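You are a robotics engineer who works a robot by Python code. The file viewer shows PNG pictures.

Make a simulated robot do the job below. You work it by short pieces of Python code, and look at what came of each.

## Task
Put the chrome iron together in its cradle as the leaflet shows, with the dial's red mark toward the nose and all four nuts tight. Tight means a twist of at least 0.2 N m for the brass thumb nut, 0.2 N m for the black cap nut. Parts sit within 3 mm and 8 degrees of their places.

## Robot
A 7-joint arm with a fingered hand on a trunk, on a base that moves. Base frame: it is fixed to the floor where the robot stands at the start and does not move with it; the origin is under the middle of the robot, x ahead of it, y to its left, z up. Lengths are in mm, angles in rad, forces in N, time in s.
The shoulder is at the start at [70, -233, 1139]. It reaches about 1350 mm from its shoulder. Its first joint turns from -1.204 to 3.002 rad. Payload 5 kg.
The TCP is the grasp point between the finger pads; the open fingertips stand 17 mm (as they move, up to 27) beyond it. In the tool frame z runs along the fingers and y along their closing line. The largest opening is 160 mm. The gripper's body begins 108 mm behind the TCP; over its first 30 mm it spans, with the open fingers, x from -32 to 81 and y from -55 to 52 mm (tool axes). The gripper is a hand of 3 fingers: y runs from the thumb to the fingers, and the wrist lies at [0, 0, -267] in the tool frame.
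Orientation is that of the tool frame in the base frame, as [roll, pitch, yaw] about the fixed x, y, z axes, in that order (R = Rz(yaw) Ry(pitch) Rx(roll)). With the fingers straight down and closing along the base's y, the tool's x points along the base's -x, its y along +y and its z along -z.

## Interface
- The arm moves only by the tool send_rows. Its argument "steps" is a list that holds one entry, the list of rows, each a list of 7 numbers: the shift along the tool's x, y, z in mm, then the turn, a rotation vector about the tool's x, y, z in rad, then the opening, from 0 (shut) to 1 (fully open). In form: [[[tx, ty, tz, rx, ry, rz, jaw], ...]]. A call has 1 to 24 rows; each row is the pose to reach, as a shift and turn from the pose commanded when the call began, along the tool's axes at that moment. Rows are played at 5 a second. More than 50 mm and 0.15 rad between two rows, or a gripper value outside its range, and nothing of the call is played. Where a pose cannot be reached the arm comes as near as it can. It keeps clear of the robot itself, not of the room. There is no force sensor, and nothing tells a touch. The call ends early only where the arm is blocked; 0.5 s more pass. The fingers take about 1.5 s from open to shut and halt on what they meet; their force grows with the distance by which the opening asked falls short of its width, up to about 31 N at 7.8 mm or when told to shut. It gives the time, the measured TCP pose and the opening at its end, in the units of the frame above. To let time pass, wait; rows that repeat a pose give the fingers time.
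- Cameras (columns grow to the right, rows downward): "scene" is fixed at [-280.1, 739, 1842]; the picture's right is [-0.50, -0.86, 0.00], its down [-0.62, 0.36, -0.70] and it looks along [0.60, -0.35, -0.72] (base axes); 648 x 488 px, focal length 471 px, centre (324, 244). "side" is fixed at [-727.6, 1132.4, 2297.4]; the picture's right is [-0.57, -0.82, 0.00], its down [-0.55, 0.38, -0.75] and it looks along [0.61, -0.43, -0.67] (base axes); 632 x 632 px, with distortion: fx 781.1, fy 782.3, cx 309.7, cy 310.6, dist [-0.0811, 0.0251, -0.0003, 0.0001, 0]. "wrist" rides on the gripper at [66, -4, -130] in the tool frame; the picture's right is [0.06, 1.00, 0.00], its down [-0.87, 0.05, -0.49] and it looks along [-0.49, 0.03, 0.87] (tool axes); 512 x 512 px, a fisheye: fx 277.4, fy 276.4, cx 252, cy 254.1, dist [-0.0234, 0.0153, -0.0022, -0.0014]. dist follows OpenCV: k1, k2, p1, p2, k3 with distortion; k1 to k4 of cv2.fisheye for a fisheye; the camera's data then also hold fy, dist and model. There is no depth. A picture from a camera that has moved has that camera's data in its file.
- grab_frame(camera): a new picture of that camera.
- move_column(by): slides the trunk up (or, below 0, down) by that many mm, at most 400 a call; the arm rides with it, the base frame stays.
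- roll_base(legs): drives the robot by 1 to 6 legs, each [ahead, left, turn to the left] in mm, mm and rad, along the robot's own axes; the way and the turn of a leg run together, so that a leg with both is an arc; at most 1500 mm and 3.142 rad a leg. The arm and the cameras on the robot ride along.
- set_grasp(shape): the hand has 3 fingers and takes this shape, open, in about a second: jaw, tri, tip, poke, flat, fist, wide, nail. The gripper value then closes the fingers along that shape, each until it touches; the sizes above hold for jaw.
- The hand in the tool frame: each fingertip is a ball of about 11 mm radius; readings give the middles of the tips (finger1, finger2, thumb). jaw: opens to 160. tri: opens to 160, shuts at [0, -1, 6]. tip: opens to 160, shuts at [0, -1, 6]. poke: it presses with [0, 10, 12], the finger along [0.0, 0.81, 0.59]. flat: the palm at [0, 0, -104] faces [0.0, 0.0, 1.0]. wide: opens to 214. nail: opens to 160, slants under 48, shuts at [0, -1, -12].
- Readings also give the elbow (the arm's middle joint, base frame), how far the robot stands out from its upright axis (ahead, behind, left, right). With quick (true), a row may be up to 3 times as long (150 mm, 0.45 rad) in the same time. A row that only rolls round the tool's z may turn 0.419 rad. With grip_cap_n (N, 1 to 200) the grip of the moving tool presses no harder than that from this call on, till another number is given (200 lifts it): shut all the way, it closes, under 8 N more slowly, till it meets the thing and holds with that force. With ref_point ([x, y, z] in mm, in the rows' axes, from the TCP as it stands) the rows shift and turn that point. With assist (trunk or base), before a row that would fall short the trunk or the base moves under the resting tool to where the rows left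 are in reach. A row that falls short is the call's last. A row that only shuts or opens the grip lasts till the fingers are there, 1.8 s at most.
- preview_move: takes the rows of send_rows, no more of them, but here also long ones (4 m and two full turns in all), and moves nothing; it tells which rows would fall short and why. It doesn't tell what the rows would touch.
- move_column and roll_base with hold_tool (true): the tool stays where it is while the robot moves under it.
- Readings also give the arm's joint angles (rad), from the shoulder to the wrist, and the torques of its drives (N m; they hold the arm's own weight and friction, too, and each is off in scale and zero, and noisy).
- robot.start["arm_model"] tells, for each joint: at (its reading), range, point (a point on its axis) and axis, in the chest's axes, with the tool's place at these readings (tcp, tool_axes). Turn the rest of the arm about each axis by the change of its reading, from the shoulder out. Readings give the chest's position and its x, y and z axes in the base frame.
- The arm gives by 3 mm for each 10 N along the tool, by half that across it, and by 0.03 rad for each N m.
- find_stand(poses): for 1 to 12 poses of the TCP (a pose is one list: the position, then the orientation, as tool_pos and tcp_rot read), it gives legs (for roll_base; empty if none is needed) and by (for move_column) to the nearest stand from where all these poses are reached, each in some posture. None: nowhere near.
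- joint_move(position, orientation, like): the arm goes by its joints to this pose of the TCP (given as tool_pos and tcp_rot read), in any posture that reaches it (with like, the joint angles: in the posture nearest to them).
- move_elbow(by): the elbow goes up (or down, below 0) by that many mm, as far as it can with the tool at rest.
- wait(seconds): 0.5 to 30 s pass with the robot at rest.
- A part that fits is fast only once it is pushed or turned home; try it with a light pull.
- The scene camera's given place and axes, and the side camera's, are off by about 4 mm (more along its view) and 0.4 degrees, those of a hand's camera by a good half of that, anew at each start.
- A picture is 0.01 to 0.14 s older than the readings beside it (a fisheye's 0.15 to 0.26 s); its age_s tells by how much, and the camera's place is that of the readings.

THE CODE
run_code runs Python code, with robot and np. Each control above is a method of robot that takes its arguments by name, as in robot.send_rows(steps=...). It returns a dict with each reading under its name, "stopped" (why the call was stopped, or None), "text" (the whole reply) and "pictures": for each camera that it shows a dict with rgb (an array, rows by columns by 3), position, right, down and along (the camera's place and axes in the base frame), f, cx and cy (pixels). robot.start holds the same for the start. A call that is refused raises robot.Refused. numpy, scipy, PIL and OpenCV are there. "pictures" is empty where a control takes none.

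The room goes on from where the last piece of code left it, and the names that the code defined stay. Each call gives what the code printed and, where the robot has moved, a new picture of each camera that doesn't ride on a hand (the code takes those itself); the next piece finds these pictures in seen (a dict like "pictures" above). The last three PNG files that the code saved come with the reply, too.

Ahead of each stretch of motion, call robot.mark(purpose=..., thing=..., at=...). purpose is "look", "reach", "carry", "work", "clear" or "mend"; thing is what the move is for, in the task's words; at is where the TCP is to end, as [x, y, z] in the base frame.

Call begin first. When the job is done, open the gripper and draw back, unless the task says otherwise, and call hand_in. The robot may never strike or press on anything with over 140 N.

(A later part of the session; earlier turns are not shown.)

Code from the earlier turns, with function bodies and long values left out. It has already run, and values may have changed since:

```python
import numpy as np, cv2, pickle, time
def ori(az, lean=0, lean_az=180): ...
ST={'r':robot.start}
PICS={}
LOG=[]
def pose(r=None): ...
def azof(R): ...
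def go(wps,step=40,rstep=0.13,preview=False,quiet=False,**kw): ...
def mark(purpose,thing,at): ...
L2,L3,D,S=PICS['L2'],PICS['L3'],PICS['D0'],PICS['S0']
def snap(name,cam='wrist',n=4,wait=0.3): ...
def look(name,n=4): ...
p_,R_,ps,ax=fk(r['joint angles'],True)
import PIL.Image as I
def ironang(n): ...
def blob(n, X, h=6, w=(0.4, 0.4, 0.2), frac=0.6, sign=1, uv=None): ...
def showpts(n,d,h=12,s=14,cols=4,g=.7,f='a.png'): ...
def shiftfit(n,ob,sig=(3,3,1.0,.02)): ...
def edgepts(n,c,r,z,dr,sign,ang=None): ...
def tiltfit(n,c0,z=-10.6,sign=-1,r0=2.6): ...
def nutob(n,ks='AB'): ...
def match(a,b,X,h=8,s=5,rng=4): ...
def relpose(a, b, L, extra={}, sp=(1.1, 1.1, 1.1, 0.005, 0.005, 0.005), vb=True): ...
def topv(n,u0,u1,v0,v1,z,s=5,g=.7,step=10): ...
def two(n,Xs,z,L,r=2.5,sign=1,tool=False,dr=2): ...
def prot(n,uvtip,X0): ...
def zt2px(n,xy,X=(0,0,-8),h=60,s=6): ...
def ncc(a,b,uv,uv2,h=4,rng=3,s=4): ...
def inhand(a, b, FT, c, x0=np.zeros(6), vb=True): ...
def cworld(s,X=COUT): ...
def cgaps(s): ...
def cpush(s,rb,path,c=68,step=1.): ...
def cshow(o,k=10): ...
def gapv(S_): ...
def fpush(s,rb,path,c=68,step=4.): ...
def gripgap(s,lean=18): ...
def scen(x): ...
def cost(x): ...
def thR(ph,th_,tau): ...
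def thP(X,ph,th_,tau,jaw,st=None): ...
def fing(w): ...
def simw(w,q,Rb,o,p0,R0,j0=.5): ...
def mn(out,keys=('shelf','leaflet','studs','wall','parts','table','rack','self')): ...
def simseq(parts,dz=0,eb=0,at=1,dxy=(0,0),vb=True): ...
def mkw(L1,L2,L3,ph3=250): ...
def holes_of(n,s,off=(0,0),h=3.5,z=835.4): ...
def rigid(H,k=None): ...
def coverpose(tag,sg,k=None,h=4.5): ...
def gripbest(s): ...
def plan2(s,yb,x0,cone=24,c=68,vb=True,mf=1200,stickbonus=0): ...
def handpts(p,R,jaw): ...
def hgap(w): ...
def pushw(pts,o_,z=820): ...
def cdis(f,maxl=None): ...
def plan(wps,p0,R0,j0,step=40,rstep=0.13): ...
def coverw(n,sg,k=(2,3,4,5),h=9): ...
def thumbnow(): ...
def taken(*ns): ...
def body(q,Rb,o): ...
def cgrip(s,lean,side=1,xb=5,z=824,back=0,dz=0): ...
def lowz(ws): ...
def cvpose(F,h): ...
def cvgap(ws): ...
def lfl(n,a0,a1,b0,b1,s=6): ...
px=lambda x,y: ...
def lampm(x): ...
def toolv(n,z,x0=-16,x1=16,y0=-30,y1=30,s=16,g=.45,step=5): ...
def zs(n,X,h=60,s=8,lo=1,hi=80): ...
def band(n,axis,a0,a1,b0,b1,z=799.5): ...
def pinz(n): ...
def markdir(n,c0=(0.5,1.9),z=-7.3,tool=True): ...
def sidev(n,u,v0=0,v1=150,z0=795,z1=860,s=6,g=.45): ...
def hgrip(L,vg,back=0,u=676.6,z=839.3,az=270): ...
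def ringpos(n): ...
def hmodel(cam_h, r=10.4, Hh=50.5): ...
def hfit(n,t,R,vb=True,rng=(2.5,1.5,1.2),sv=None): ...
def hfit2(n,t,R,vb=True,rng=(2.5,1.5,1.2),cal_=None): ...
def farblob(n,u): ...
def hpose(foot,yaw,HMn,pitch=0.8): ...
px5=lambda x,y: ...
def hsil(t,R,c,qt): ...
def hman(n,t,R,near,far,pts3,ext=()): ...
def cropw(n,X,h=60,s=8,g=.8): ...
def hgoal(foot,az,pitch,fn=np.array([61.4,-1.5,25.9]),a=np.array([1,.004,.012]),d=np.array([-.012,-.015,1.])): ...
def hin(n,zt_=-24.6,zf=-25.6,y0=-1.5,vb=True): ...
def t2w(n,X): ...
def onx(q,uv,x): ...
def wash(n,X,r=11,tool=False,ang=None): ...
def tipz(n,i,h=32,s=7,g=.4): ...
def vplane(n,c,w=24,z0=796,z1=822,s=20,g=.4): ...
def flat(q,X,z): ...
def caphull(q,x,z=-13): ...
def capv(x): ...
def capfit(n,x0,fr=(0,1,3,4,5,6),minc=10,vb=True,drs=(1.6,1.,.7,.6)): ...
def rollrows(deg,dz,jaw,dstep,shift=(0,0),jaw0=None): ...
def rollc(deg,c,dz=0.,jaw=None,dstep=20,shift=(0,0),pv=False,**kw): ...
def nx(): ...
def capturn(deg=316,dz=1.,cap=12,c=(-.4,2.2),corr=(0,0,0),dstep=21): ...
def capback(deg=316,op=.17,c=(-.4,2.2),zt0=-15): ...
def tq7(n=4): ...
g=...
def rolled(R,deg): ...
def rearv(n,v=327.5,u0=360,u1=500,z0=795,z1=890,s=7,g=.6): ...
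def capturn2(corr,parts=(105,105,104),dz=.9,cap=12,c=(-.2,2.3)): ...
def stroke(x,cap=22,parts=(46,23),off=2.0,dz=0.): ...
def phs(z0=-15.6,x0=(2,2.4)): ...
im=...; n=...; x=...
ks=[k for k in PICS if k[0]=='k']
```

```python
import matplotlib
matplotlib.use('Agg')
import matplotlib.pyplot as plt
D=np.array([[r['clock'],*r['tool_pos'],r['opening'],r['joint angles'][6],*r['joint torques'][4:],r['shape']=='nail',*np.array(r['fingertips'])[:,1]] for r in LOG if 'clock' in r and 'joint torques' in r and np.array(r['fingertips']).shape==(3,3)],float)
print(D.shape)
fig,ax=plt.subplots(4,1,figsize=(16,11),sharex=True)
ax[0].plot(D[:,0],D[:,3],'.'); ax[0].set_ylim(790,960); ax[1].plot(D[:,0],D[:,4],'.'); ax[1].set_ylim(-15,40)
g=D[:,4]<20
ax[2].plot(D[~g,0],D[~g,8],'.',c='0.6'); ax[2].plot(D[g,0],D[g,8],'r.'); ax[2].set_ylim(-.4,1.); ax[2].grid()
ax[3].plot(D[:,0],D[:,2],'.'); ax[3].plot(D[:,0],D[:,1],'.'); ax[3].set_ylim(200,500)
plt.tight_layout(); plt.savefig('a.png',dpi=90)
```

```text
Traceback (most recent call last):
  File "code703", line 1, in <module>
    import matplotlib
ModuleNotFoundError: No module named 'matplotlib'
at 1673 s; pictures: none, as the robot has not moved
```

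```python
D=np.array([[r['clock'],*r['tool_pos'],r['opening'],r['joint angles'][6],*r['joint torques'][4:],r['shape']=='nail',*np.array(r['fingertips'])[:,1]] for r in LOG if 'clock' in r and 'joint torques' in r and np.array(r['fingertips']).shape==(3,3)],float)
print(D.shape)
m=(D[:,3]>822)&(D[:,3]<858)&(D[:,4]<19)
t=D[m,0]; print(m.sum(),t.min(),t.max())
prev=None
for d in D[m]:
    print('%.0f p%.0f,%.0f,%.0f o%.0f q%.2f s%.1f T%.2f %s %.0f/%.0f/%.0f'%(d[0],d[1],d[2],d[3],d[4],d[5],np.hypot(d[6],d[7]),d[8],'n' if d[9] else 'j',*d[10:]),end=' | ')
```

```text
9 p338,400,850 o14 q-0.56 s0.9 T0.03 j 17/18/-19 | 770 p337,400,850 o15 q-0.37 s1.0 T0.15 j 17/18/-19 | 771 p337,400,850 o15 q-0.37 s1.0 T0.18 j 17/18/-19 | 772 p338,400,850 o15 q-0.18 s1.0 T-0.01 j 17/20/-21 | 772 p338,400,850 o15 q-0.18 s1.2 T0.23 j 17/18/-21 | 774 p338,400,850 o14 q-0.00 s0.9 T0.09 j 17/17/-20 | 774 p338,400,850 o15 q0.01 s1.5 T0.04 j 17/17/-20 | 779 p335,402,850 o15 q-1.01 s0.4 T0.08 j 17/16/-19 | 780 p335,402,849 o15 q-1.00 s0.4 T0.16 j 17/16/-19 | 781 p336,402,851 o15 q-0.78 s0.1 T0.46 j 17/18/-19 | 782 p336,402,851 o15 q-0.78 s0.2 T0.38 j 17/17/-19 | 783 p336,402,851 o15 q-0.54 s0.6 T0.03 j 17/17/-19 | 784 p338,401,850 o14 q-0.53 s0.5 T0.11 j 17/17/-19 | 787 p338,401,851 o15 q-0.28 s1.4 T0.18 j 17/18/-21 | 788 p338,401,851 o15 q-0.27 s1.0 T0.18 j 17/18/-21 | 789 p339,399,849 o15 q-0.00 s1.1 T0.12 j 17/17/-20 | 790 p339,399,849 o15 q0.00 s1.4 T0.12 j 17/17/-20 | 800 p336,403,851 o10 q-1.20 s1.1 T0.05 j 14/16/-18 | 801 p337,405,853 o6 q-1.11 s1.6 T0.62 j 2/15/-6 | 801 p337,405,853 o6 q-1.10 s1.8 T0.20 j 2/15/-6 | 802 p338,404,853 o7 q-1.00 s1.5 T0.25 j 2/16/-6 | 802 p338,404,853 o5 q-0.99 s1.7 T0.38 j 2/16/-6 | 803 p338,404,853 o6 q-0.89 s1.4 T0.06 j 2/15/-6 | 804 p338,404,853 o5 q-0.89 s1.0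 T0.17 j 3/15/-6 | 805 p338,404,853 o6 q-0.78 s1.3 T0.20 j 1/14/-6 | 805 p338,404,853 o6 q-0.78 s1.5 T0.18 j 1/14/-6 | 814 p337,402,849 o18 q-0.61 s1.5 T-0.30 j 13/19/-19 | 814 p336,404,850 o14 q-0.62 s0.4 T0.10 j 16/16/-13 | 816 p338,406,851 o12 q-0.47 s2.2 T0.42 j 17/13/-12 | 816 p338,406,851 o11 q-0.48 s2.3 T0.49 j 17/10/-11 | 818 p339,404,850 o11 q-0.33 s2.3 T0.77 j 17/10/-11 | 818 p339,404,849 o11 q-0.33 s2.1 T0.52 j 16/9/-11 | 820 p340,404,849 o11 q-0.17 s2.5 T0.38 j 15/11/-12 | 820 p341,405,850 o11 q-0.16 s2.2 T0.54 j 15/11/-13 | 822 p339,403,851 o11 q-0.01 s2.2 T-0.13 j 13/16/-12 | 822 p339,402,852 o9 q-0.01 s1.4 T0.15 j 10/15/-10 | 829 p342,400,853 o12 q0.00 s3.6 T0.33 j 4/21/-7 | 835 p339,400,853 o11 q0.01 s1.8 T0.22 j 5/18/-9 | 842 p341,401,848 o14 q0.01 s1.0 T0.01 j 9/17/-13 | 848 p339,400,849 o13 q0.01 s0.4 T0.09 j 11/16/-18 | 853 p339,402,849 o14 q0.01 s0.7 T0.19 j 12/16/-16 | 859 p339,402,849 o14 q0.01 s0.8 T-0.03 j 9/16/-16 | 864 p340,402,850 o14 q0.01 s1.5 T-0.22 j 8/16/-13 | 868 p336,402,851 o16 q-0.59 s0.7 T0.21 j 17/19/-19 | 869 p336,402,850 o13 q-0.59 s1.1 T0.21 j 10/14/-13 | 870 p336,402,850 o14 q-0.46 s0.3 T0.32 j 14/16/-16 | 870 p336,402,850 o14 q-0.46 s0.6 T0.06 j 13/15/-15 | 872 p338,400,850 o15 q-0.33 s0.3 T0.25 j 13/18/-19 | 872 p338,401,851 o13 q-0.32 s0.9 T0.09 j 12/17/-15 | 873 p338,402,850 o14 q-0.18 s0.6 T-0.17 j 13/18/-18 | 873 p338,401,848 o12 q-0.18 s0.7 T-0.06 j 11/16/-17 | 883 p334,403,852 o16 q-1.66 s1.0 T0.16 j 18/19/-19 | 884 p333,403,852 o16 q-1.66 s0.4 T0.20 j 18/17/-19 | 885 p335,402,851 o16 q-1.49 s0.6 T0.14 j 18/17/-19 | 885 p335,402,851 o16 q-1.48 s0.4 T0.00 j 18/17/-19 | 887 p335,402,851 o16 q-1.32 s0.7 T0.13 j 18/19/-19 | 887 p335,402,851 o16 q-1.31 s0.6 T0.19 j 18/18/-19 | 888 p336,402,850 o16 q-1.15 s0.3 T0.13 j 18/19/-20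 | 889 p336,403,851 o15 q-1.15 s1.0 T0.23 j 13/17/-16 | 890 p339,401,851 o15 q-0.97 s0.7 T-0.37 j 11/19/-15 | 891 p338,402,850 o16 q-0.96 s0.6 T-0.22 j 14/17/-17 | 892 p338,403,851 o15 q-0.81 s1.0 T0.17 j 14/17/-18 | 892 p338,404,851 o15 q-0.81 s0.8 T0.27 j 14/19/-18 | 893 p337,401,851 o17 q-0.63 s0.7 T-0.06 j 14/19/-18 | 894 p340,405,850 o14 q-0.63 s1.6 T-0.32 j 9/17/-13 | 895 p337,401,851 o16 q-0.46 s0.7 T0.22 j 16/18/-20 | 896 p340,401,849 o16 q-0.46 s0.1 T0.17 j 14/16/-17 | 911 p334,399,831 o12 q-1.77 s1.3 T0.01 n 16/14/-20 | 912 p333,400,834 o4 q-1.76 s2.2 T0.09 n 15/8/-16 | 912 p333,400,835 o4 q-1.76 s2.0 T0.18 n 15/8/-16 | 917 p336,400,831 o19 q-1.77 s0.3 T0.24 n 18/18/-21 | 918 p334,401,831 o7 q-1.76 s0.4 T0.19 n 12/13/-18 | 919 p334,401,831 o7 q-1.67 s0.7 T0.15 n 12/12/-17 | 920 p334,401,832 o7 q-1.67 s0.7 T0.13 n 12/12/-17 | 921 p334,401,831 o6 q-1.56 s0.6 T0.02 n 12/12/-17 | 921 p334,402,831 o6 q-1.56 s0.6 T0.09 n 9/12/-16 | 922 p336,402,831 o5 q-1.46 s0.8 T-0.20 n 8/14/-16 | 923 p335,402,830 o5 q-1.46 s1.0 T-0.16 n 8/13/-16 | 924 p336,402,830 o5 q-1.36 s0.5 T0.14 n 8/13/-17 | 924 p336,402,831 o5 q-1.37 s0.6 T0.17 n 8/13/-17 | 925 p336,403,831 o5 q-1.27 s0.8 T0.49 n 8/14/-16 | 926 p336,403,831 o5 q-1.27 s0.9 T0.36 n 8/13/-16 | 927 p338,402,832 o6 q-1.18 s1.4 T0.74 n 7/15/-16 | 927 p338,402,832 o6 q-1.17 s1.6 T0.84 n 6/15/-18 | 937 p330,400,833 o17 q-1.80 s1.3 T0.09 n 22/18/-22 | 938 p331,400,833 o16 q-1.80 s1.4 T0.23 n 22/17/-22 | 938 p332,402,829 o11 q-1.76 s1.5 T0.79 n 15/10/-16 | 939 p330,404,830 o8 q-1.76 s1.8 T0.93 n 15/10/-15 | 940 p330,404,830 o6 q-1.72 s1.8 T0.91 n 14/9/-15 | 941 p330,404,830 o6 q-1.72 s1.9 T1.09 n 14/9/-15 | 942 p331,404,830 o6 q-1.67 s1.5 T1.13 n 14/9/-15 | 943 p331,405,829 o6 q-1.66 s0.9 T0.82 n 12/9/-15 | 951 p333,403,830 o15 q-1.47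 s0.3 T0.06 n 17/16/-19 | 952 p332,404,832 o6 q-1.47 s0.1 T0.09 n 13/13/-17 | 952 p334,403,831 o4 q-1.43 s0.5 T0.09 n 13/6/-14 | 953 p333,403,831 o4 q-1.43 s0.4 T0.27 n 13/3/-14 | 954 p333,403,831 o4 q-1.38 s0.5 T0.02 n 14/3/-13 | 955 p333,402,830 o4 q-1.38 s0.7 T0.26 n 14/3/-13 | 956 p332,401,830 o4 q-1.36 s0.7 T0.68 n 14/2/-15 | 956 p332,402,830 o4 q-1.36 s0.5 T0.47 n 14/2/-14 | 961 p332,401,833 o16 q-1.80 s1.6 T0.35 n 21/19/-21 | 961 p332,401,832 o16 q-1.80 s2.1 T0.30 n 21/19/-22 | 962 p332,401,833 o14 q-1.80 s2.0 T0.24 n 20/18/-22 | 963 p333,400,834 o15 q-1.80 s3.0 T0.21 n 19/16/-23 | 964 p331,403,828 o7 q-1.75 s0.4 T1.18 n 14/6/-14 | 964 p329,402,832 o8 q-1.77 s2.7 T1.08 n 19/10/-18 | 966 p332,406,831 o18 q-1.22 s1.8 T0.48 n 22/17/-22 | 969 p334,402,831 o16 q-1.42 s0.6 T0.21 n 18/16/-20 | 970 p334,399,832 o5 q-1.42 s0.4 T0.22 n 13/12/-18 | 971 p332,400,831 o6 q-1.56 s0.3 T0.07 n 13/12/-18 | 972 p332,400,831 o6 q-1.56 s0.2 T-0.01 n 13/12/-16 | 1071 p286,381,851 o16 q-0.11 s1.4 T0.16 j 28/21/-16 | 1072 p289,385,853 o8 q-0.12 s5.0 T0.29 j 20/16/-2 | 1073 p289,385,853 o8 q-0.12 s5.1 T0.29 j 20/16/-2 | 1092 p403,34,830 o0 q-0.09 s0.1 T0.17 n 6/5/-11 | 1092 p403,33,829 o0 q-0.09 s0.1 T0.12 n 6/5/-11 | 1096 p288,465,852 o0 q1.50 s0.1 T0.15 n 3/4/-9 | 1097 p288,465,852 o0 q1.50 s0.1 T0.13 n 3/4/-9 | 1098 p306,444,851 o0 q1.45 s0.1 T0.20 n 3/4/-9 | 1098 p306,443,851 o0 q1.45 s0.0 T0.22 n 3/4/-9 | 1100 p307,441,840 o0 q1.45 s0.3 T0.19 n 5/6/-8 | 1100 p306,441,840 o0 q1.45 s0.3 T0.12 n 5/6/-8 | 1114 p273,430,850 o0 q2.03 s0.2 T0.12 n 7/6/-11 | 1114 p273,430,850 o0 q2.03 s0.1 T0.14 n 7/6/-11 | 1116 p273,430,838 o0 q2.02 s0.1 T0.17 n 7/5/-11 | 1116 p273,431,838 o0 q2.02 s0.1 T0.12 n 7/5/-11 | 1117 p272,431,842 o10 q2.02 s0.1 T0.14 n 16/16/-19 | 1131 p443,172,833 o12 q-2.44 s0.2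 T0.11 n 15/15/-20 | 1131 p443,172,834 o12 q-2.44 s0.0 T0.14 n 15/15/-20 | 1137 p287,441,846 o12 q-1.32 s0.1 T0.09 n 15/15/-20 | 1138 p287,441,847 o12 q-1.32 s0.1 T0.24 n 15/15/-20 | 1139 p287,441,837 o10 q-1.33 s0.3 T0.12 n 13/14/-18 | 1139 p287,441,838 o9 q-1.33 s0.5 T0.17 n 13/13/-18 | 1140 p286,440,838 o10 q-1.33 s0.2 T0.27 n 13/15/-20 | 1163 p321,351,834 o19 q-0.02 s0.5 T0.15 n 19/17/-23 | 1163 p321,351,835 o18 q-0.02 s0.7 T0.09 n 19/17/-23 | 1164 p321,351,834 o19 q-0.02 s0.8 T0.17 n 19/17/-23 | 1231 p382,131,832 o0 q-0.42 s0.1 T0.20 n 9/6/-13 | 1231 p382,132,831 o0 q-0.42 s0.1 T0.09 n 9/6/-13 | 1302 p606,303,830 o17 q-0.47 s1.7 T0.23 n 16/18/-20 | 1302 p606,303,830 o17 q-0.47 s1.8 T0.06 n 16/18/-20 | 1303 p606,303,830 o17 q-0.47 s1.8 T0.11 n 16/18/-20 | 1304 p607,295,846 o17 q-0.47 s1.8 T0.16 n 17/18/-20 | 1304 p607,295,845 o17 q-0.47 s1.8 T0.20 n 17/18/-20 | 1311 p446,171,852 o11 q-0.84 s2.4 T0.05 n 12/18/-18 | 1312 p446,171,852 o11 q-0.84 s2.2 T0.12 n 12/18/-18 | 1313 p445,174,830 o11 q-0.85 s1.3 T0.20 n 12/18/-18 | 1314 p445,174,830 o11 q-0.85 s1.2 T0.18 n 12/18/-18 | 1322 p436,189,827 o18 q-0.35 s0.1 T0.14 n 18/18/-23 | 1323 p436,189,827 o17 q-0.35 s0.2 T0.12 n 18/18/-21 | 1323 p436,189,827 o17 q-0.35 s0.1 T0.12 n 18/18/-21 | 1350 p214,567,822 o12 q-1.13 s0.1 T0.14 n 15/14/-19 | 1350 p212,567,824 o12 q-1.13 s0.0 T0.08 n 15/14/-19 |
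at 1673 s; pictures: none, as the robot has not moved
```

```python
for d in D[(D[:,0]>1139)&(D[:,0]<1228)]:
    print('%.0f p%.0f,%.0f,%.0f o%.0f q%.2f s%.1f T%.2f %s %.0f/%.0f/%.0f'%(d[0],d[1],d[2],d[3],d[4],d[5],np.hypot(d[6],d[7]),d[8],'n' if d[9] else 'j',*d[10:]))
print([(k,np.round(PICS[k]['tp']).tolist()) for k in PICS if k[0] in 'uvw' and k[1:].isdigit()])
```

```text
1139 p287,441,838 o9 q-1.33 s0.5 T0.17 n 13/13/-18
1140 p286,440,838 o10 q-1.33 s0.2 T0.27 n 13/15/-20
1140 p286,440,838 o23 q-1.33 s0.2 T0.22 n 23/22/-24
1142 p288,440,943 o34 q-1.30 s0.1 T0.11 n 28/27/-29
1142 p288,440,944 o34 q-1.30 s0.0 T0.09 n 28/27/-29
1148 p638,95,875 o36 q0.97 s0.1 T0.10 n 29/29/-31
1150 p711,125,856 o36 q1.25 s0.2 T0.06 n 29/29/-31
1150 p711,125,855 o36 q1.25 s0.2 T0.08 n 29/29/-31
1152 p714,123,800 o38 q1.26 s0.2 T0.24 n 30/29/-31
1152 p714,122,800 o38 q1.26 s0.2 T0.10 n 30/29/-31
1154 p714,122,800 o20 q1.26 s0.2 T0.24 n 19/20/-24
1155 p706,120,834 o19 q1.26 s0.1 T0.15 n 19/20/-24
1155 p705,120,834 o19 q1.26 s0.1 T0.05 n 19/20/-24
1160 p299,344,888 o19 q0.04 s0.3 T0.17 n 19/20/-23
1160 p300,342,886 o19 q0.04 s0.3 T0.15 n 19/20/-23
1161 p323,350,845 o19 q-0.02 s0.1 T0.23 n 19/20/-23
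1162 p323,350,845 o19 q-0.02 s0.3 T0.17 n 19/20/-23
1163 p321,351,834 o19 q-0.02 s0.5 T0.15 n 19/17/-23
1163 p321,351,835 o18 q-0.02 s0.7 T0.09 n 19/17/-23
1164 p321,351,834 o19 q-0.02 s0.8 T0.17 n 19/17/-23
1165 p319,350,832 o36 q-0.03 s0.1 T0.14 n 29/27/-30
1166 p301,342,884 o61 q0.09 s0.1 T0.17 n 42/43/-46
1167 p301,342,884 o64 q0.09 s0.1 T0.16 n 42/43/-44
1170 p492,314,933 o159 q-1.44 s1.4 T0.15 n 91/90/-92
1173 p492,314,934 o159 q-1.50 s1.4 T0.15 n 91/90/-92
1174 p492,314,933 o159 q-1.50 s1.3 T0.10 n 91/90/-92
1176 p639,368,893 o159 q-1.80 s1.4 T0.18 n 91/90/-92
1176 p638,367,891 o159 q-1.80 s1.7 T0.28 n 91/90/-92
1178 p600,344,865 o159 q-1.73 s1.4 T0.13 n 91/90/-92
1178 p600,344,865 o159 q-1.72 s1.4 T0.06 n 91/90/-92
1182 p530,582,843 o95 q-1.00 s2.7 T0.06 n 58/58/-60
1183 p530,582,843 o95 q-1.00 s2.7 T0.11 n 58/58/-60
1185 p560,517,846 o96 q-1.00 s2.8 T0.20 n 58/58/-60
1186 p560,518,846 o96 q-1.00 s2.7 T0.18 n 58/58/-58
1187 p572,455,846 o96 q-0.94 s2.8 T0.10 n 58/58/-61
1188 p572,456,846 o96 q-0.94 s2.7 T0.11 n 58/58/-61
1190 p536,368,847 o96 q-0.91 s2.7 T0.14 n 58/58/-60
1191 p536,368,847 o97 q-0.90 s2.7 T0.14 n 58/58/-60
1196 p481,305,882 o127 q0.41 s1.3 T0.18 n 74/74/-76
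1196 p481,305,882 o127 q0.41 s1.4 T0.13 n 74/74/-76
1198 p490,332,825 o127 q0.39 s1.3 T0.15 n 74/74/-76
1198 p490,332,825 o127 q0.39 s1.1 T0.14 n 74/74/-76
1199 p490,332,825 o114 q0.39 s1.3 T0.15 n 69/67/-70
1200 p490,332,826 o98 q0.39 s1.3 T0.14 n 59/58/-62
1201 p490,332,826 o96 q0.39 s1.2 T0.14 n 58/58/-61
1202 p490,329,844 o96 q0.40 s1.7 T0.26 n 58/58/-61
1202 p490,329,844 o96 q0.40 s1.6 T0.14 n 58/58/-61
1204 p383,398,956 o96 q0.04 s1.7 T0.17 n 58/58/-61
1205 p384,398,956 o96 q0.04 s1.7 T0.17 n 58/58/-61
1207 p316,372,915 o96 q-0.08 s1.6 T0.18 n 58/58/-61
1207 p316,372,915 o96 q-0.08 s1.6 T0.15 n 58/58/-61
1208 p317,368,916 o96 q-0.09 s1.6 T0.17 n 58/58/-61
1208 p317,368,916 o96 q-0.09 s1.6 T0.18 n 58/58/-61
1209 p314,369,912 o96 q-0.09 s0.9 T0.12 n 58/58/-61
1210 p315,369,910 o96 q-0.09 s1.3 T0.10 n 58/58/-61
1214 p314,368,856 o96 q-0.13 s1.7 T0.15 n 58/58/-61
1215 p314,368,856 o96 q-0.13 s1.7 T0.10 n 58/58/-61
1216 p314,368,847 o96 q-0.14 s1.6 T0.11 n 58/58/-61
1216 p314,368,846 o96 q-0.14 s1.4 T0.00 n 58/58/-61
1218 p314,369,846 o127 q-0.15 s1.5 T0.18 n 74/74/-75
1218 p314,369,846 o127 q-0.15 s1.4 T0.19 n 74/74/-75
1220 p315,370,966 o127 q-0.15 s1.3 T0.26 n 74/74/-75
1221 p315,370,966 o127 q-0.15 s1.5 T0.16 n 74/74/-75
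1223 p381,132,840 o34 q-0.42 s0.2 T0.09 n 26/26/-30
1224 p381,132,840 o33 q-0.42 s0.2 T0.27 n 26/26/-28
1225 p384,133,809 o29 q-0.43 s0.2 T0.20 n 25/25/-26
1225 p383,132,810 o29 q-0.43 s0.1 T0.08 n 25/25/-26
1226 p383,132,810 o29 q-0.43 s0.1 T0.16 n 25/25/-26
1227 p383,132,810 o0 q-0.43 s0.3 T0.18 n 9/9/-14
1228 p383,132,810 o0 q-0.43 s0.2 T0.09 n 9/6/-13
[('u1', [346.0, 214.0, 871.0]), ('u2', [347.0, 215.0, 866.0]), ('u3', [403.0, 252.0, 870.0]), ('u4', [405.0, 252.0, 851.0]), ('u5', [408.0, 254.0, 853.0]), ('u6', [361.0, 251.0, 870.0]), ('u7', [369.0, 230.0, 892.0]), ('v0', [389.0, -115.0, 850.0]), ('v1', [386.0, -114.0, 801.0]), ('v2', [388.0, -115.0, 799.0]), ('v3', [388.0, -115.0, 829.0]), ('v4', [437.0, 329.0, 852.0]), ('v5', [446.0, 302.0, 851.0]), ('v6', [445.0, 301.0, 840.0]), ('v7', [445.0, 301.0, 840.0]), ('v8', [393.0, 558.0, 831.0]), ('v9', [395.0, 556.0, 798.0]), ('v10', [395.0, 556.0, 798.0]), ('v11', [415.0, 327.0, 869.0]), ('v12', [410.0, 302.0, 850.0]), ('v13', [410.0, 303.0, 838.0]), ('v14', [408.0, 303.0, 872.0]), ('w0', [477.0, -2.0, 837.0]), ('w1', [475.0, -1.0, 799.0]), ('w2', [475.0, -0.0, 834.0]), ('w3', [427.0, 308.0, 930.0]), ('w4', [427.0, 306.0, 879.0]), ('w5', [427.0, 307.0, 847.0]), ('w6', [427.0, 308.0, 838.0]), ('w7', [426.0, 307.0, 838.0]), ('w8', [428.0, 306.0, 944.0])]
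at 1673 s; pictures: none, as the robot has not moved
```

```python
print([(k,np.round(PICS[k]['tp']).astype(int).tolist(),round(azof(PICS[k]['tR']))) for k in PICS if (k[0]=='h' and k[1:].isdigit()) or (k[0]=='k' and k[1:].isdigit() and int(k[1:])<59)])
m=(D[:,0]>480)&(D[:,0]<770)&(D[:,3]<870)&(D[:,4]<20)&(abs(D[:,2]-400)<45)
for d in D[m]:
    print('%.0f p%.0f,%.0f,%.0f q%.2f s%.1f T%.2f %s %.0f/%.0f/%.0f'%(d[0],d[1],d[2],d[3],d[5],np.hypot(d[6],d[7]),d[8],'n' if d[9] else 'j',*d[10:]),end=' | ')
```

```text
[('h0', [534, -69, 834], 85), ('h1', [534, -68, 820], 85), ('h2', [534, -67, 828], 85), ('h3', [551, -70, 884], 276), ('h4', [552, -69, 874], 276), ('h5', [551, -69, 874], 276), ('h6', [553, -69, 873], 276), ('h7', [559, -126, 866], 92), ('h8', [555, -83, 868], 97), ('h9', [553, -80, 866], 97), ('h10', [554, -80, 875], 96), ('h11', [480, -80, 854], 108), ('h12', [483, 231, 934], 271), ('h13', [430, 230, 930], 271), ('h14', [427, 231, 917], 271), ('h15', [426, 232, 842], 271), ('h16', [428, 230, 846], 271), ('h17', [427, 232, 945], 271), ('k0', [474, 529, 835], 200), ('k1', [476, 524, 800], 200), ('k2', [476, 524, 819], 200), ('k3', [369, 240, 853], 197), ('k4', [399, 251, 850], 197), ('k5', [401, 253, 844], 197), ('k6', [402, 252, 850], 286), ('k7', [402, 251, 839], 286), ('k8', [400, 251, 836], 286), ('k9', [400, 251, 837], 216), ('k10', [401, 251, 836], 288), ('k11', [400, 251, 833], 288), ('k12', [402, 251, 838], 290), ('k13', [401, 250, 836], 215), ('k14', [402, 251, 836], 215), ('k15', [400, 250, 836], 214), ('k16', [387, 270, 861], 214), ('k17', [382, 276, 851], 214), ('k18', [358, 310, 850], 214), ('k19', [382, 275, 849], 214), ('k20', [354, 297, 848], 208), ('k21', [405, 255, 862], 269), ('k22', [400, 251, 832], 290), ('k23', [402, 249, 833], 271), ('k24',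 [597, -23, 859], 236), ('k25', [605, -90, 807], 250), ('k26', [612, -120, 801], 275), ('k27', [611, -120, 818], 275), ('k28', [456, 253, 884], 308), ('k29', [454, 252, 850], 306), ('k30', [453, 252, 838], 306), ('k31', [453, 250, 839], 274), ('k32', [426, 212, 850], 280), ('k33', [448, 206, 829], 280), ('k34', [410, 233, 849], 265), ('k35', [382, 262, 848], 265), ('k36', [458, 251, 853], 313), ('k37', [459, 253, 832], 313), ('k38', [459, 253, 833], 297), ('k39', [458, 252, 834], 296), ('k40', [459, 254, 833], 322), ('k41', [459, 252, 833], 302), ('k42', [454, 252, 834], 324), ('k43', [456, 253, 832], 305), ('k44', [455, 253, 834], 18), ('k45', [457, 254, 831], 1), ('k46', [456, 251, 834], 18), ('k47', [458, 253, 835], 360), ('k48', [457, 254, 835], 344), ('k49', [458, 252, 835], 344), ('k50', [455, 251, 832], 18), ('k51', [457, 252, 832], 0), ('k52', [455, 253, 833], 350), ('k53', [457, 253, 832], 350), ('k54', [457, 250, 834], 18), ('k55', [457, 252, 834], 0), ('k56', [458, 250, 833], 350), ('k57', [453, 256, 835], 342), ('k58', [458, 251, 864], 303)]
484 p283,378,835 q1.15 s0.4 T0.17 n 13/14/-19 | 489 p282,377,835 q1.14 s0.4 T0.20 n 13/14/-19 | 493 p284,379,838 q-0.18 s0.1 T0.13 n 14/16/-22 | 494 p284,379,838 q-0.18 s0.2 T0.17 n 13/15/-22 | 496 p284,379,836 q1.13 s1.3 T0.13 n 12/16/-22 | 496 p284,379,836 q1.13 s1.0 T0.25 n 12/16/-22 | 501 p284,379,836 q1.14 s1.2 T-0.16 n 14/14/-20 | 501 p284,379,836 q1.14 s1.4 T0.14 n 14/14/-20 | 505 p281,379,838 q1.15 s1.1 T0.15 n 14/14/-21 | 509 p281,377,836 q1.15 s1.4 T0.14 n 11/13/-19 | 513 p282,379,836 q1.15 s0.8 T0.07 n 12/15/-21 | 517 p282,380,836 q1.15 s1.4 T0.14 n 11/11/-19 | 522 p283,378,836 q1.15 s1.1 T0.09 n 9/10/-16 | 525 p283,378,836 q1.15 s0.7 T0.10 n 13/14/-19 | 526 p283,378,836 q1.15 s0.8 T0.14 n 13/14/-19 | 559 p282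,378,832 q-0.18 s0.6 T0.07 n 12/12/-20 | 560 p282,378,832 q-0.18 s0.8 T0.06 n 12/12/-20 | 561 p284,377,833 q0.15 s1.1 T0.78 n 11/14/-20 | 562 p284,377,833 q0.15 s1.2 T0.62 n 11/14/-20 | 583 p332,399,850 q-0.53 s0.1 T0.12 n 14/15/-21 | 583 p332,399,850 q-0.53 s0.1 T0.22 n 14/15/-21 | 584 p332,399,838 q-0.54 s0.7 T0.13 n 14/15/-21 | 585 p332,399,838 q-0.54 s0.8 T0.15 n 14/15/-21 | 586 p332,399,838 q0.01 s0.7 T0.15 n 13/15/-20 | 587 p332,397,839 q0.01 s0.6 T0.17 n 13/15/-20 | 625 p335,402,834 q-0.64 s0.3 T0.12 n 12/12/-20 | 625 p336,402,832 q-0.64 s1.0 T0.11 n 10/10/-15 | 627 p336,402,833 q-0.37 s1.5 T0.81 n 8/10/-14 | 627 p336,402,833 q-0.37 s1.5 T0.95 n 8/10/-14 | 637 p336,402,834 q-0.77 s1.0 T0.15 n 12/14/-17 | 638 p337,401,832 q-0.46 s0.6 T0.03 n 1/14/-12 | 639 p337,401,833 q-0.46 s1.0 T0.17 n 0/14/-12 | 644 p335,399,832 q-0.81 s0.4 T0.27 n 14/14/-19 | 645 p333,401,832 q-0.50 s2.1 T0.18 n 12/2/-13 | 646 p333,401,832 q-0.51 s2.5 T0.45 n 13/-2/-15 | 652 p335,402,832 q-1.76 s0.9 T0.16 n 17/16/-20 | 654 p335,402,831 q-1.47 s1.7 T0.14 n 10/4/-14 | 654 p335,402,831 q-1.47 s1.7 T0.12 n 10/4/-14 | 658 p335,399,834 q-1.76 s0.7 T0.16 n 17/15/-21 | 659 p336,401,835 q-1.45 s0.8 T0.30 n 14/16/-19 | 660 p336,401,835 q-1.45 s0.6 T0.15 n 14/16/-19 | 660 p336,401,835 q-1.45 s0.7 T0.19 n 14/16/-19 | 662 p335,403,835 q-1.18 s2.4 T0.20 n 8/13/-16 | 662 p334,402,835 q-1.18 s2.4 T0.16 n 8/13/-16 | 669 p334,400,832 q-1.76 s0.4 T0.25 n 12/12/-19 | 670 p334,400,831 q-1.60 s1.4 T0.33 n 10/6/-14 | 671 p335,400,832 q-1.46 s2.1 T0.39 n 9/6/-14 | 671 p335,400,832 q-1.46 s2.0 T0.47 n 9/6/-14 | 672 p336,400,832 q-1.37 s2.0 T0.41 n 9/7/-14 | 673 p332,401,833 q-1.28 s2.2 T0.45 n 10/3/-14 | 673 p332,401,833 q-1.29 s2.0 T0.41 n 10/3/-14 | 679 p334,399,835 q-1.75 s0.7 T0.18 n 17/14/-20 | 680 p334,399,836 q-1.76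 s0.9 T0.16 n 16/14/-20 | 681 p335,400,834 q-1.61 s1.5 T0.38 n 15/14/-20 | 681 p335,400,834 q-1.46 s1.4 T0.31 n 13/14/-20 | 682 p335,401,834 q-1.46 s1.5 T0.26 n 13/14/-20 | 682 p336,401,834 q-1.38 s1.7 T0.10 n 13/15/-20 | 683 p336,399,833 q-1.29 s1.7 T0.11 n 11/15/-20 | 684 p336,399,833 q-1.29 s1.6 T0.32 n 11/15/-20 | 685 p330,402,833 q-1.14 s3.7 T0.17 n 1/2/-13 | 685 p330,402,835 q-1.14 s2.9 T0.07 n 1/3/-15 | 695 p336,400,854 q-0.47 s0.1 T0.12 j 12/13/-10 | 696 p337,401,854 q-0.47 s0.6 T0.09 j 15/16/-11 | 697 p337,401,853 q-0.47 s0.7 T0.03 j 16/16/-10 | 697 p337,402,852 q-0.47 s1.0 T0.05 j 17/17/-8 | 698 p337,402,851 q-0.40 s1.4 T0.08 j 17/17/-8 | 699 p338,402,848 q-0.32 s0.3 T0.10 j 12/13/-17 | 700 p336,400,846 q-0.24 s0.5 T0.06 j 11/13/-18 | 701 p336,400,846 q-0.24 s0.2 T0.02 j 11/14/-19 | 706 p337,401,846 q-0.14 s0.9 T-0.34 j 10/14/-16 | 708 p337,401,846 q-0.04 s1.4 T-0.17 j 8/13/-16 | 712 p337,400,848 q-0.03 s1.0 T0.04 j 12/15/-17 | 715 p338,399,863 q-0.03 s0.1 T0.11 j 12/11/-15 | 717 p332,401,862 q-1.74 s0.6 T0.15 j 13/13/-15 | 717 p332,401,862 q-1.74 s0.8 T0.09 j 13/13/-15 | 718 p333,399,860 q-1.74 s3.8 T0.03 j 12/13/-15 | 720 p341,406,859 q0.03 s2.9 T0.20 j 3/11/-14 | 722 p337,399,860 q0.04 s0.2 T0.18 j 18/17/-18 | 723 p335,400,863 q-1.71 s0.0 T0.19 j 17/17/-18 | 724 p334,402,863 q-1.71 s0.1 T0.17 j 17/17/-18 | 724 p334,401,852 q-1.72 s1.1 T0.08 j 18/17/-19 | 725 p334,401,851 q-1.72 s0.4 T0.07 j 17/18/-19 | 730 p337,399,850 q0.03 s0.9 T0.18 j 17/17/-21 | 731 p338,402,850 q0.03 s0.9 T0.19 j 14/16/-16 | 736 p334,402,860 q-1.71 s0.0 T0.20 j 17/17/-18 | 737 p335,402,859 q-1.71 s0.2 T0.27 j 17/17/-18 | 739 p338,398,850 q0.02 s1.1 T0.24 j 16/19/-20 | 740 p338,398,850 q0.02 s1.2 T0.12 j 18/17/-20 | 742 p334,402,859 q-1.72 s0.1 T0.24 j 18/17/-19 | 744 p337,400,850 q0.02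 s1.1 T0.10 j 18/17/-20 | 745 p337,401,849 q0.02 s1.1 T0.13 j 18/17/-19 | 747 p335,402,860 q-1.71 s0.1 T0.14 j 18/17/-19 | 749 p338,399,850 q0.03 s1.1 T0.09 j 18/18/-20 | 750 p337,400,850 q0.03 s1.1 T0.14 j 18/18/-20 | 752 p334,401,860 q-1.72 s0.1 T0.16 j 18/17/-19 | 754 p337,401,849 q0.02 s0.9 T0.24 j 18/17/-20 | 755 p337,401,849 q0.02 s1.1 T0.18 j 18/17/-20 | 758 p334,401,858 q-1.72 s0.2 T0.18 j 18/17/-19 | 758 p334,402,859 q-1.71 s0.2 T0.17 j 18/17/-19 | 759 p333,401,852 q-1.72 s0.9 T0.10 j 18/17/-18 | 759 p333,401,852 q-1.72 s0.9 T0.01 j 18/17/-18 | 760 p336,401,851 q-1.36 s0.6 T-0.04 j 16/19/-19 | 761 p336,401,851 q-1.35 s0.5 T0.04 j 16/16/-19 | 762 p336,401,850 q-1.13 s0.5 T0.14 j 16/18/-19 | 763 p336,401,850 q-1.13 s0.4 T0.23 j 16/18/-19 | 764 p338,401,850 q-0.75 s0.3 T0.09 j 15/18/-19 | 765 p337,401,851 q-0.75 s0.9 T0.26 j 17/18/-19 | 769 p338,400,850 q-0.57 s0.8 T-0.08 j 17/18/-19 | 769 p338,400,850 q-0.56 s0.9 T0.03 j 17/18/-19 |
at 1673 s; pictures: none, as the robot has not moved
```

```python
mark('clear','chrome iron',(370,190,1010))
p=ST['cp'].copy(); R=ST['cR']
wps=[(p+[0,0,36],R,.18,18),((400,182,985),ori(212),.7),((368,190,1012),ori(204),1.)]
go(wps,preview=True)
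go(wps,quiet=True)
n=nx(); look(n,n=8); print(n,pose()[0],ST['r']['opening'],ST['r']['joint torques'],ST['r']['elbow'])
snap('Fs','scene'); snap('Fd','side')
I.fromarray(PICS[n]['rgb']).resize((1024,1024),I.LANCZOS).save('b.png')
X=(428,225,850)
I.fromarray(np.vstack([np.hstack([cropw('W0s',X,62,5),cropw('Fs',X,62,5)]),np.hstack([cropw('W0d',X,62,5),cropw('Fd',X,62,5)])])).save('a.png')
I.fromarray(topv(n,370,490,150,320,858,s=6)).save('c.png')
```

```text
6 rows: every row is in reach
N80 [ 373.49  188.92 1007.3 ] 159.5 [1.93, 31.25, 8.69, -5.84, 0.12, -0.07, 0.13] [294.5, -12.0, 1662.1]
at 1675 s; pictures: scene, side, b.png, a.png, c.png
```

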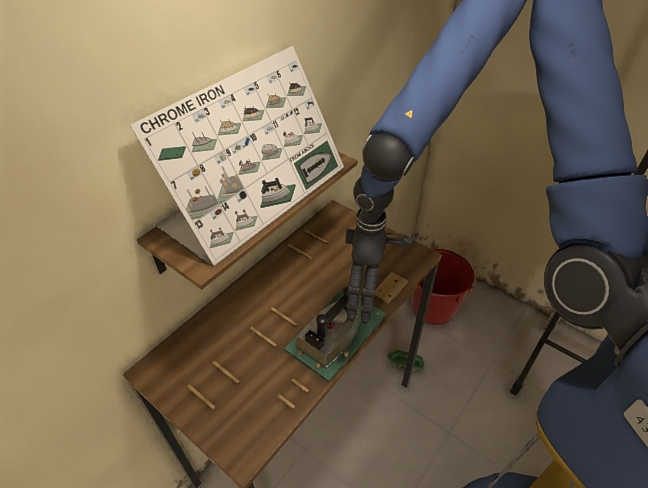

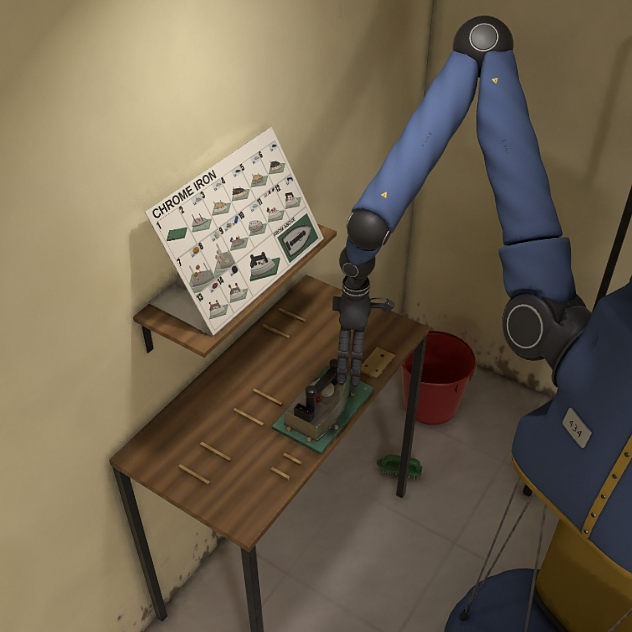

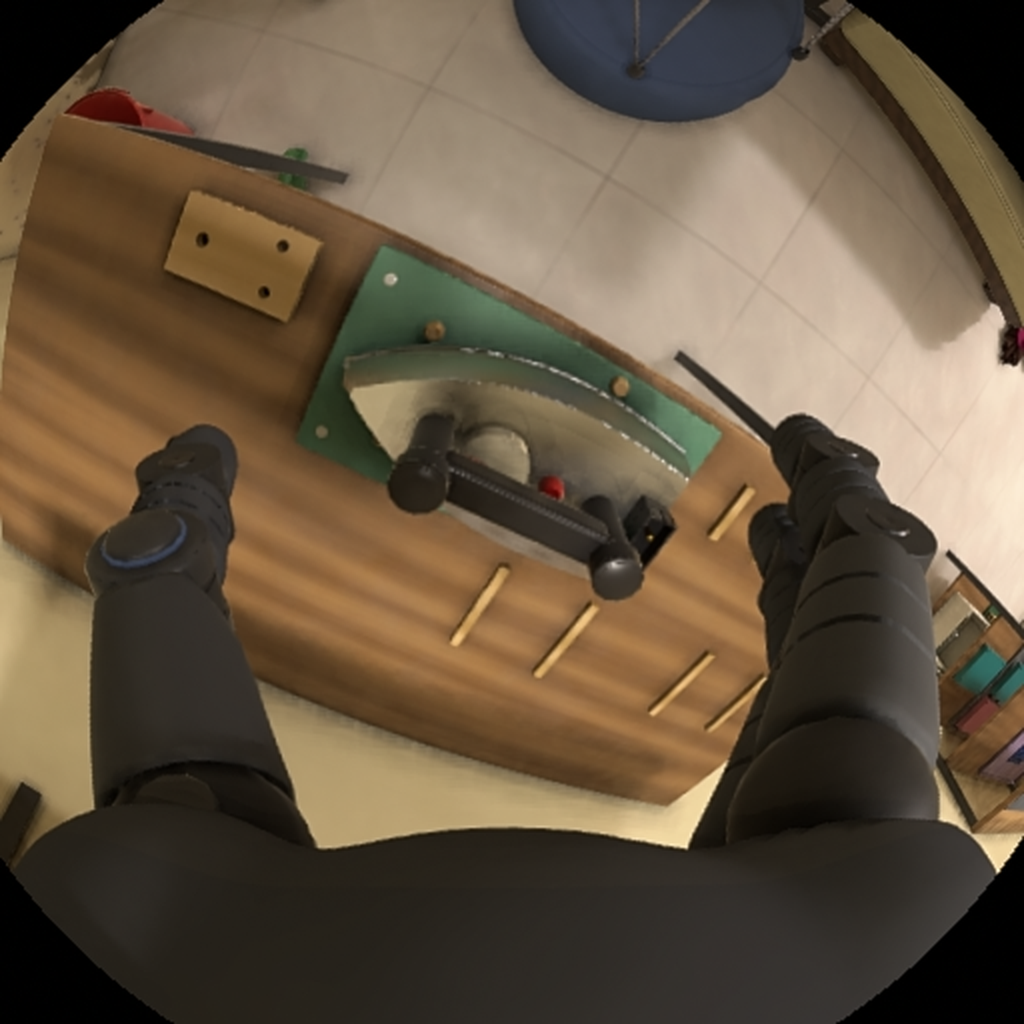

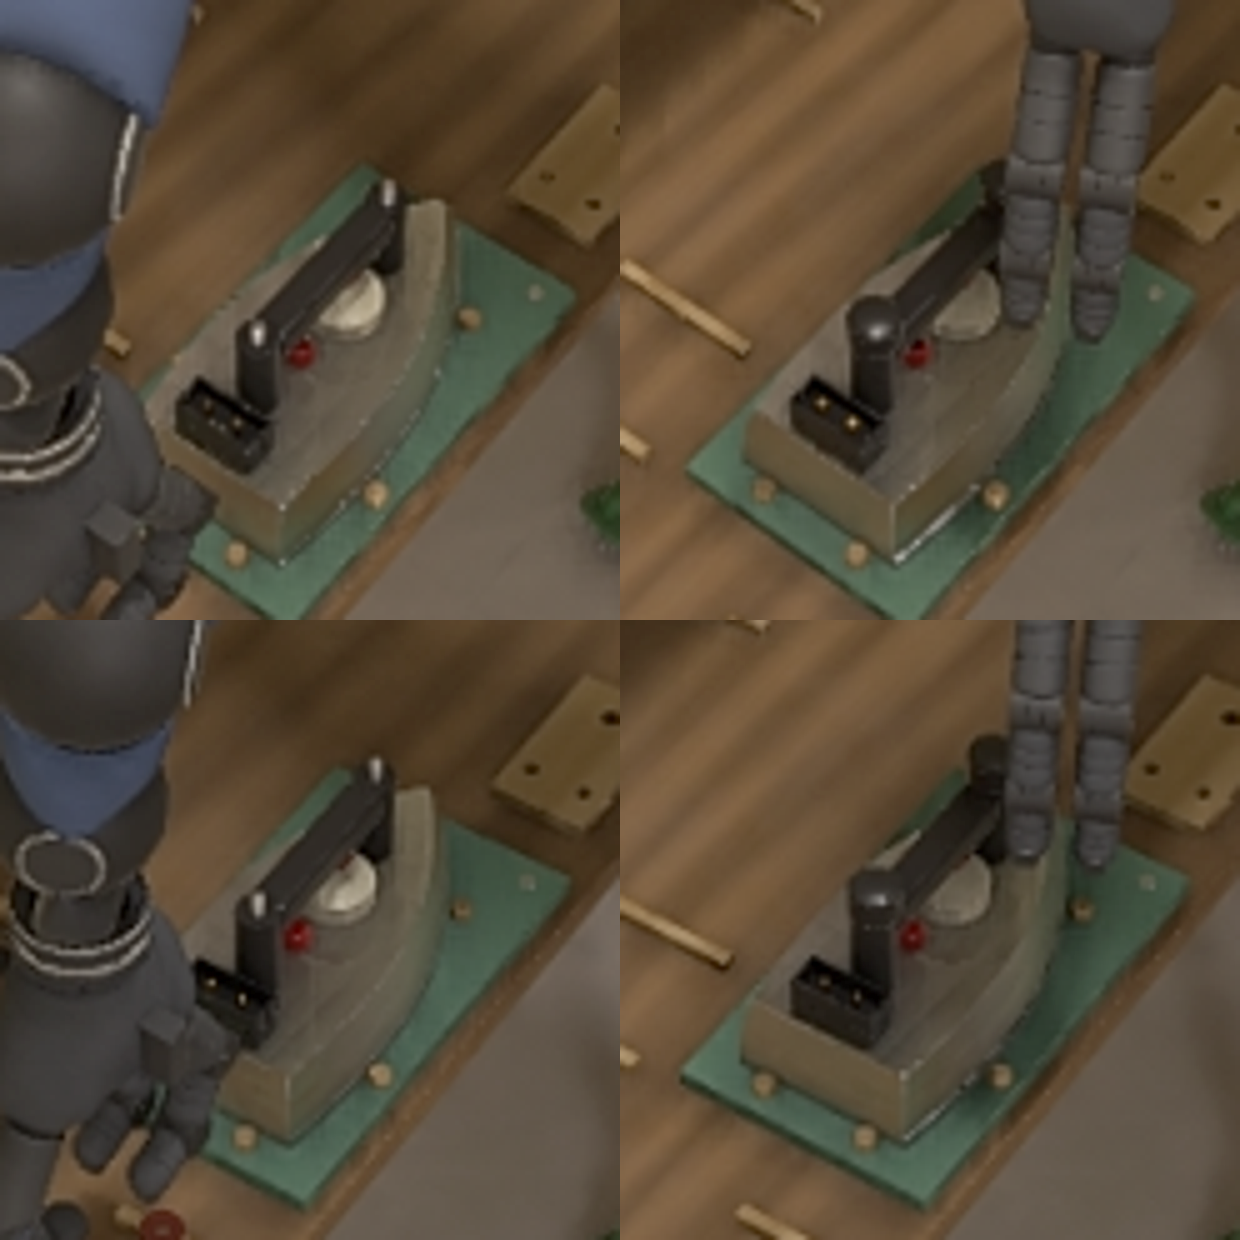

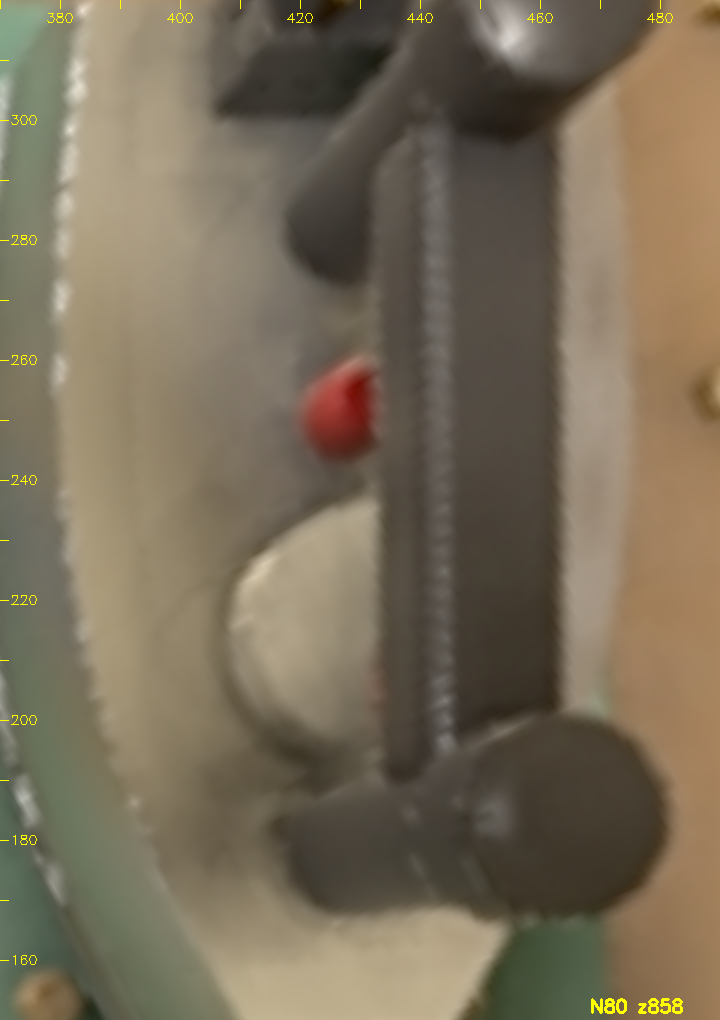

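```python
mark('clear','chrome iron',(290,195,1010))
wps=[((286,195,1012),ori(196),1.)]
go(wps,preview=True); go(wps,quiet=True)
n=nx(); look(n,n=10); print(n,pose()[0],ST['r']['opening'],ST['r']['joint torques'],ST['r']['elbow'])
snap('Gs','scene'); snap('Gd','side')
I.fromarray(PICS[n]['rgb']).resize((1024,1024),I.LANCZOS).save('b.png')
zs=[k for k in PICS if k[0]=='z' and k[1:].isdigit()]; print([(k,np.round(PICS[k]['tp']).astype(int).tolist()) for k in zs[-6:]])
I.fromarray(np.hstack([topv(n,395,465,180,265,859,s=8),topv('H4' if 'H4' in PICS else zs[-1],395,465,180,265,859,s=8),topv(zs[-1],395,465,180,265,859,s=8)])).save('c.png')
X=(428,225,850)
I.fromarray(np.hstack([cropw('Gs',X,62,6),cropw('Gd',X,62,6)])).save('a.png')
```

```text
3 rows: would fall short: row 1, 2, 3 (row 1: joint 2, 4 at its end (1 is at the shoulder); short by 26.0 mm and 0.035 rad; the last pose is in reach with the trunk moved by -250.0 mm; with assist the robot looks for a place from which the rows are in reach)
N81 [ 373.14  187.45 1008.1 ] 159.0 [5.59, 31.27, 6.08, -5.98, 0.09, -0.14, 0.19] [243.5, 60.5, 1724.2]
[('z25', [429, 209, 944]), ('z26', [431, 213, 869]), ('z27', [429, 214, 860]), ('z28', [429, 212, 857]), ('z29', [430, 214, 858]), ('z30', [429, 212, 941])]
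at 1677 s; pictures: scene, side, b.png, c.png, a.png
```

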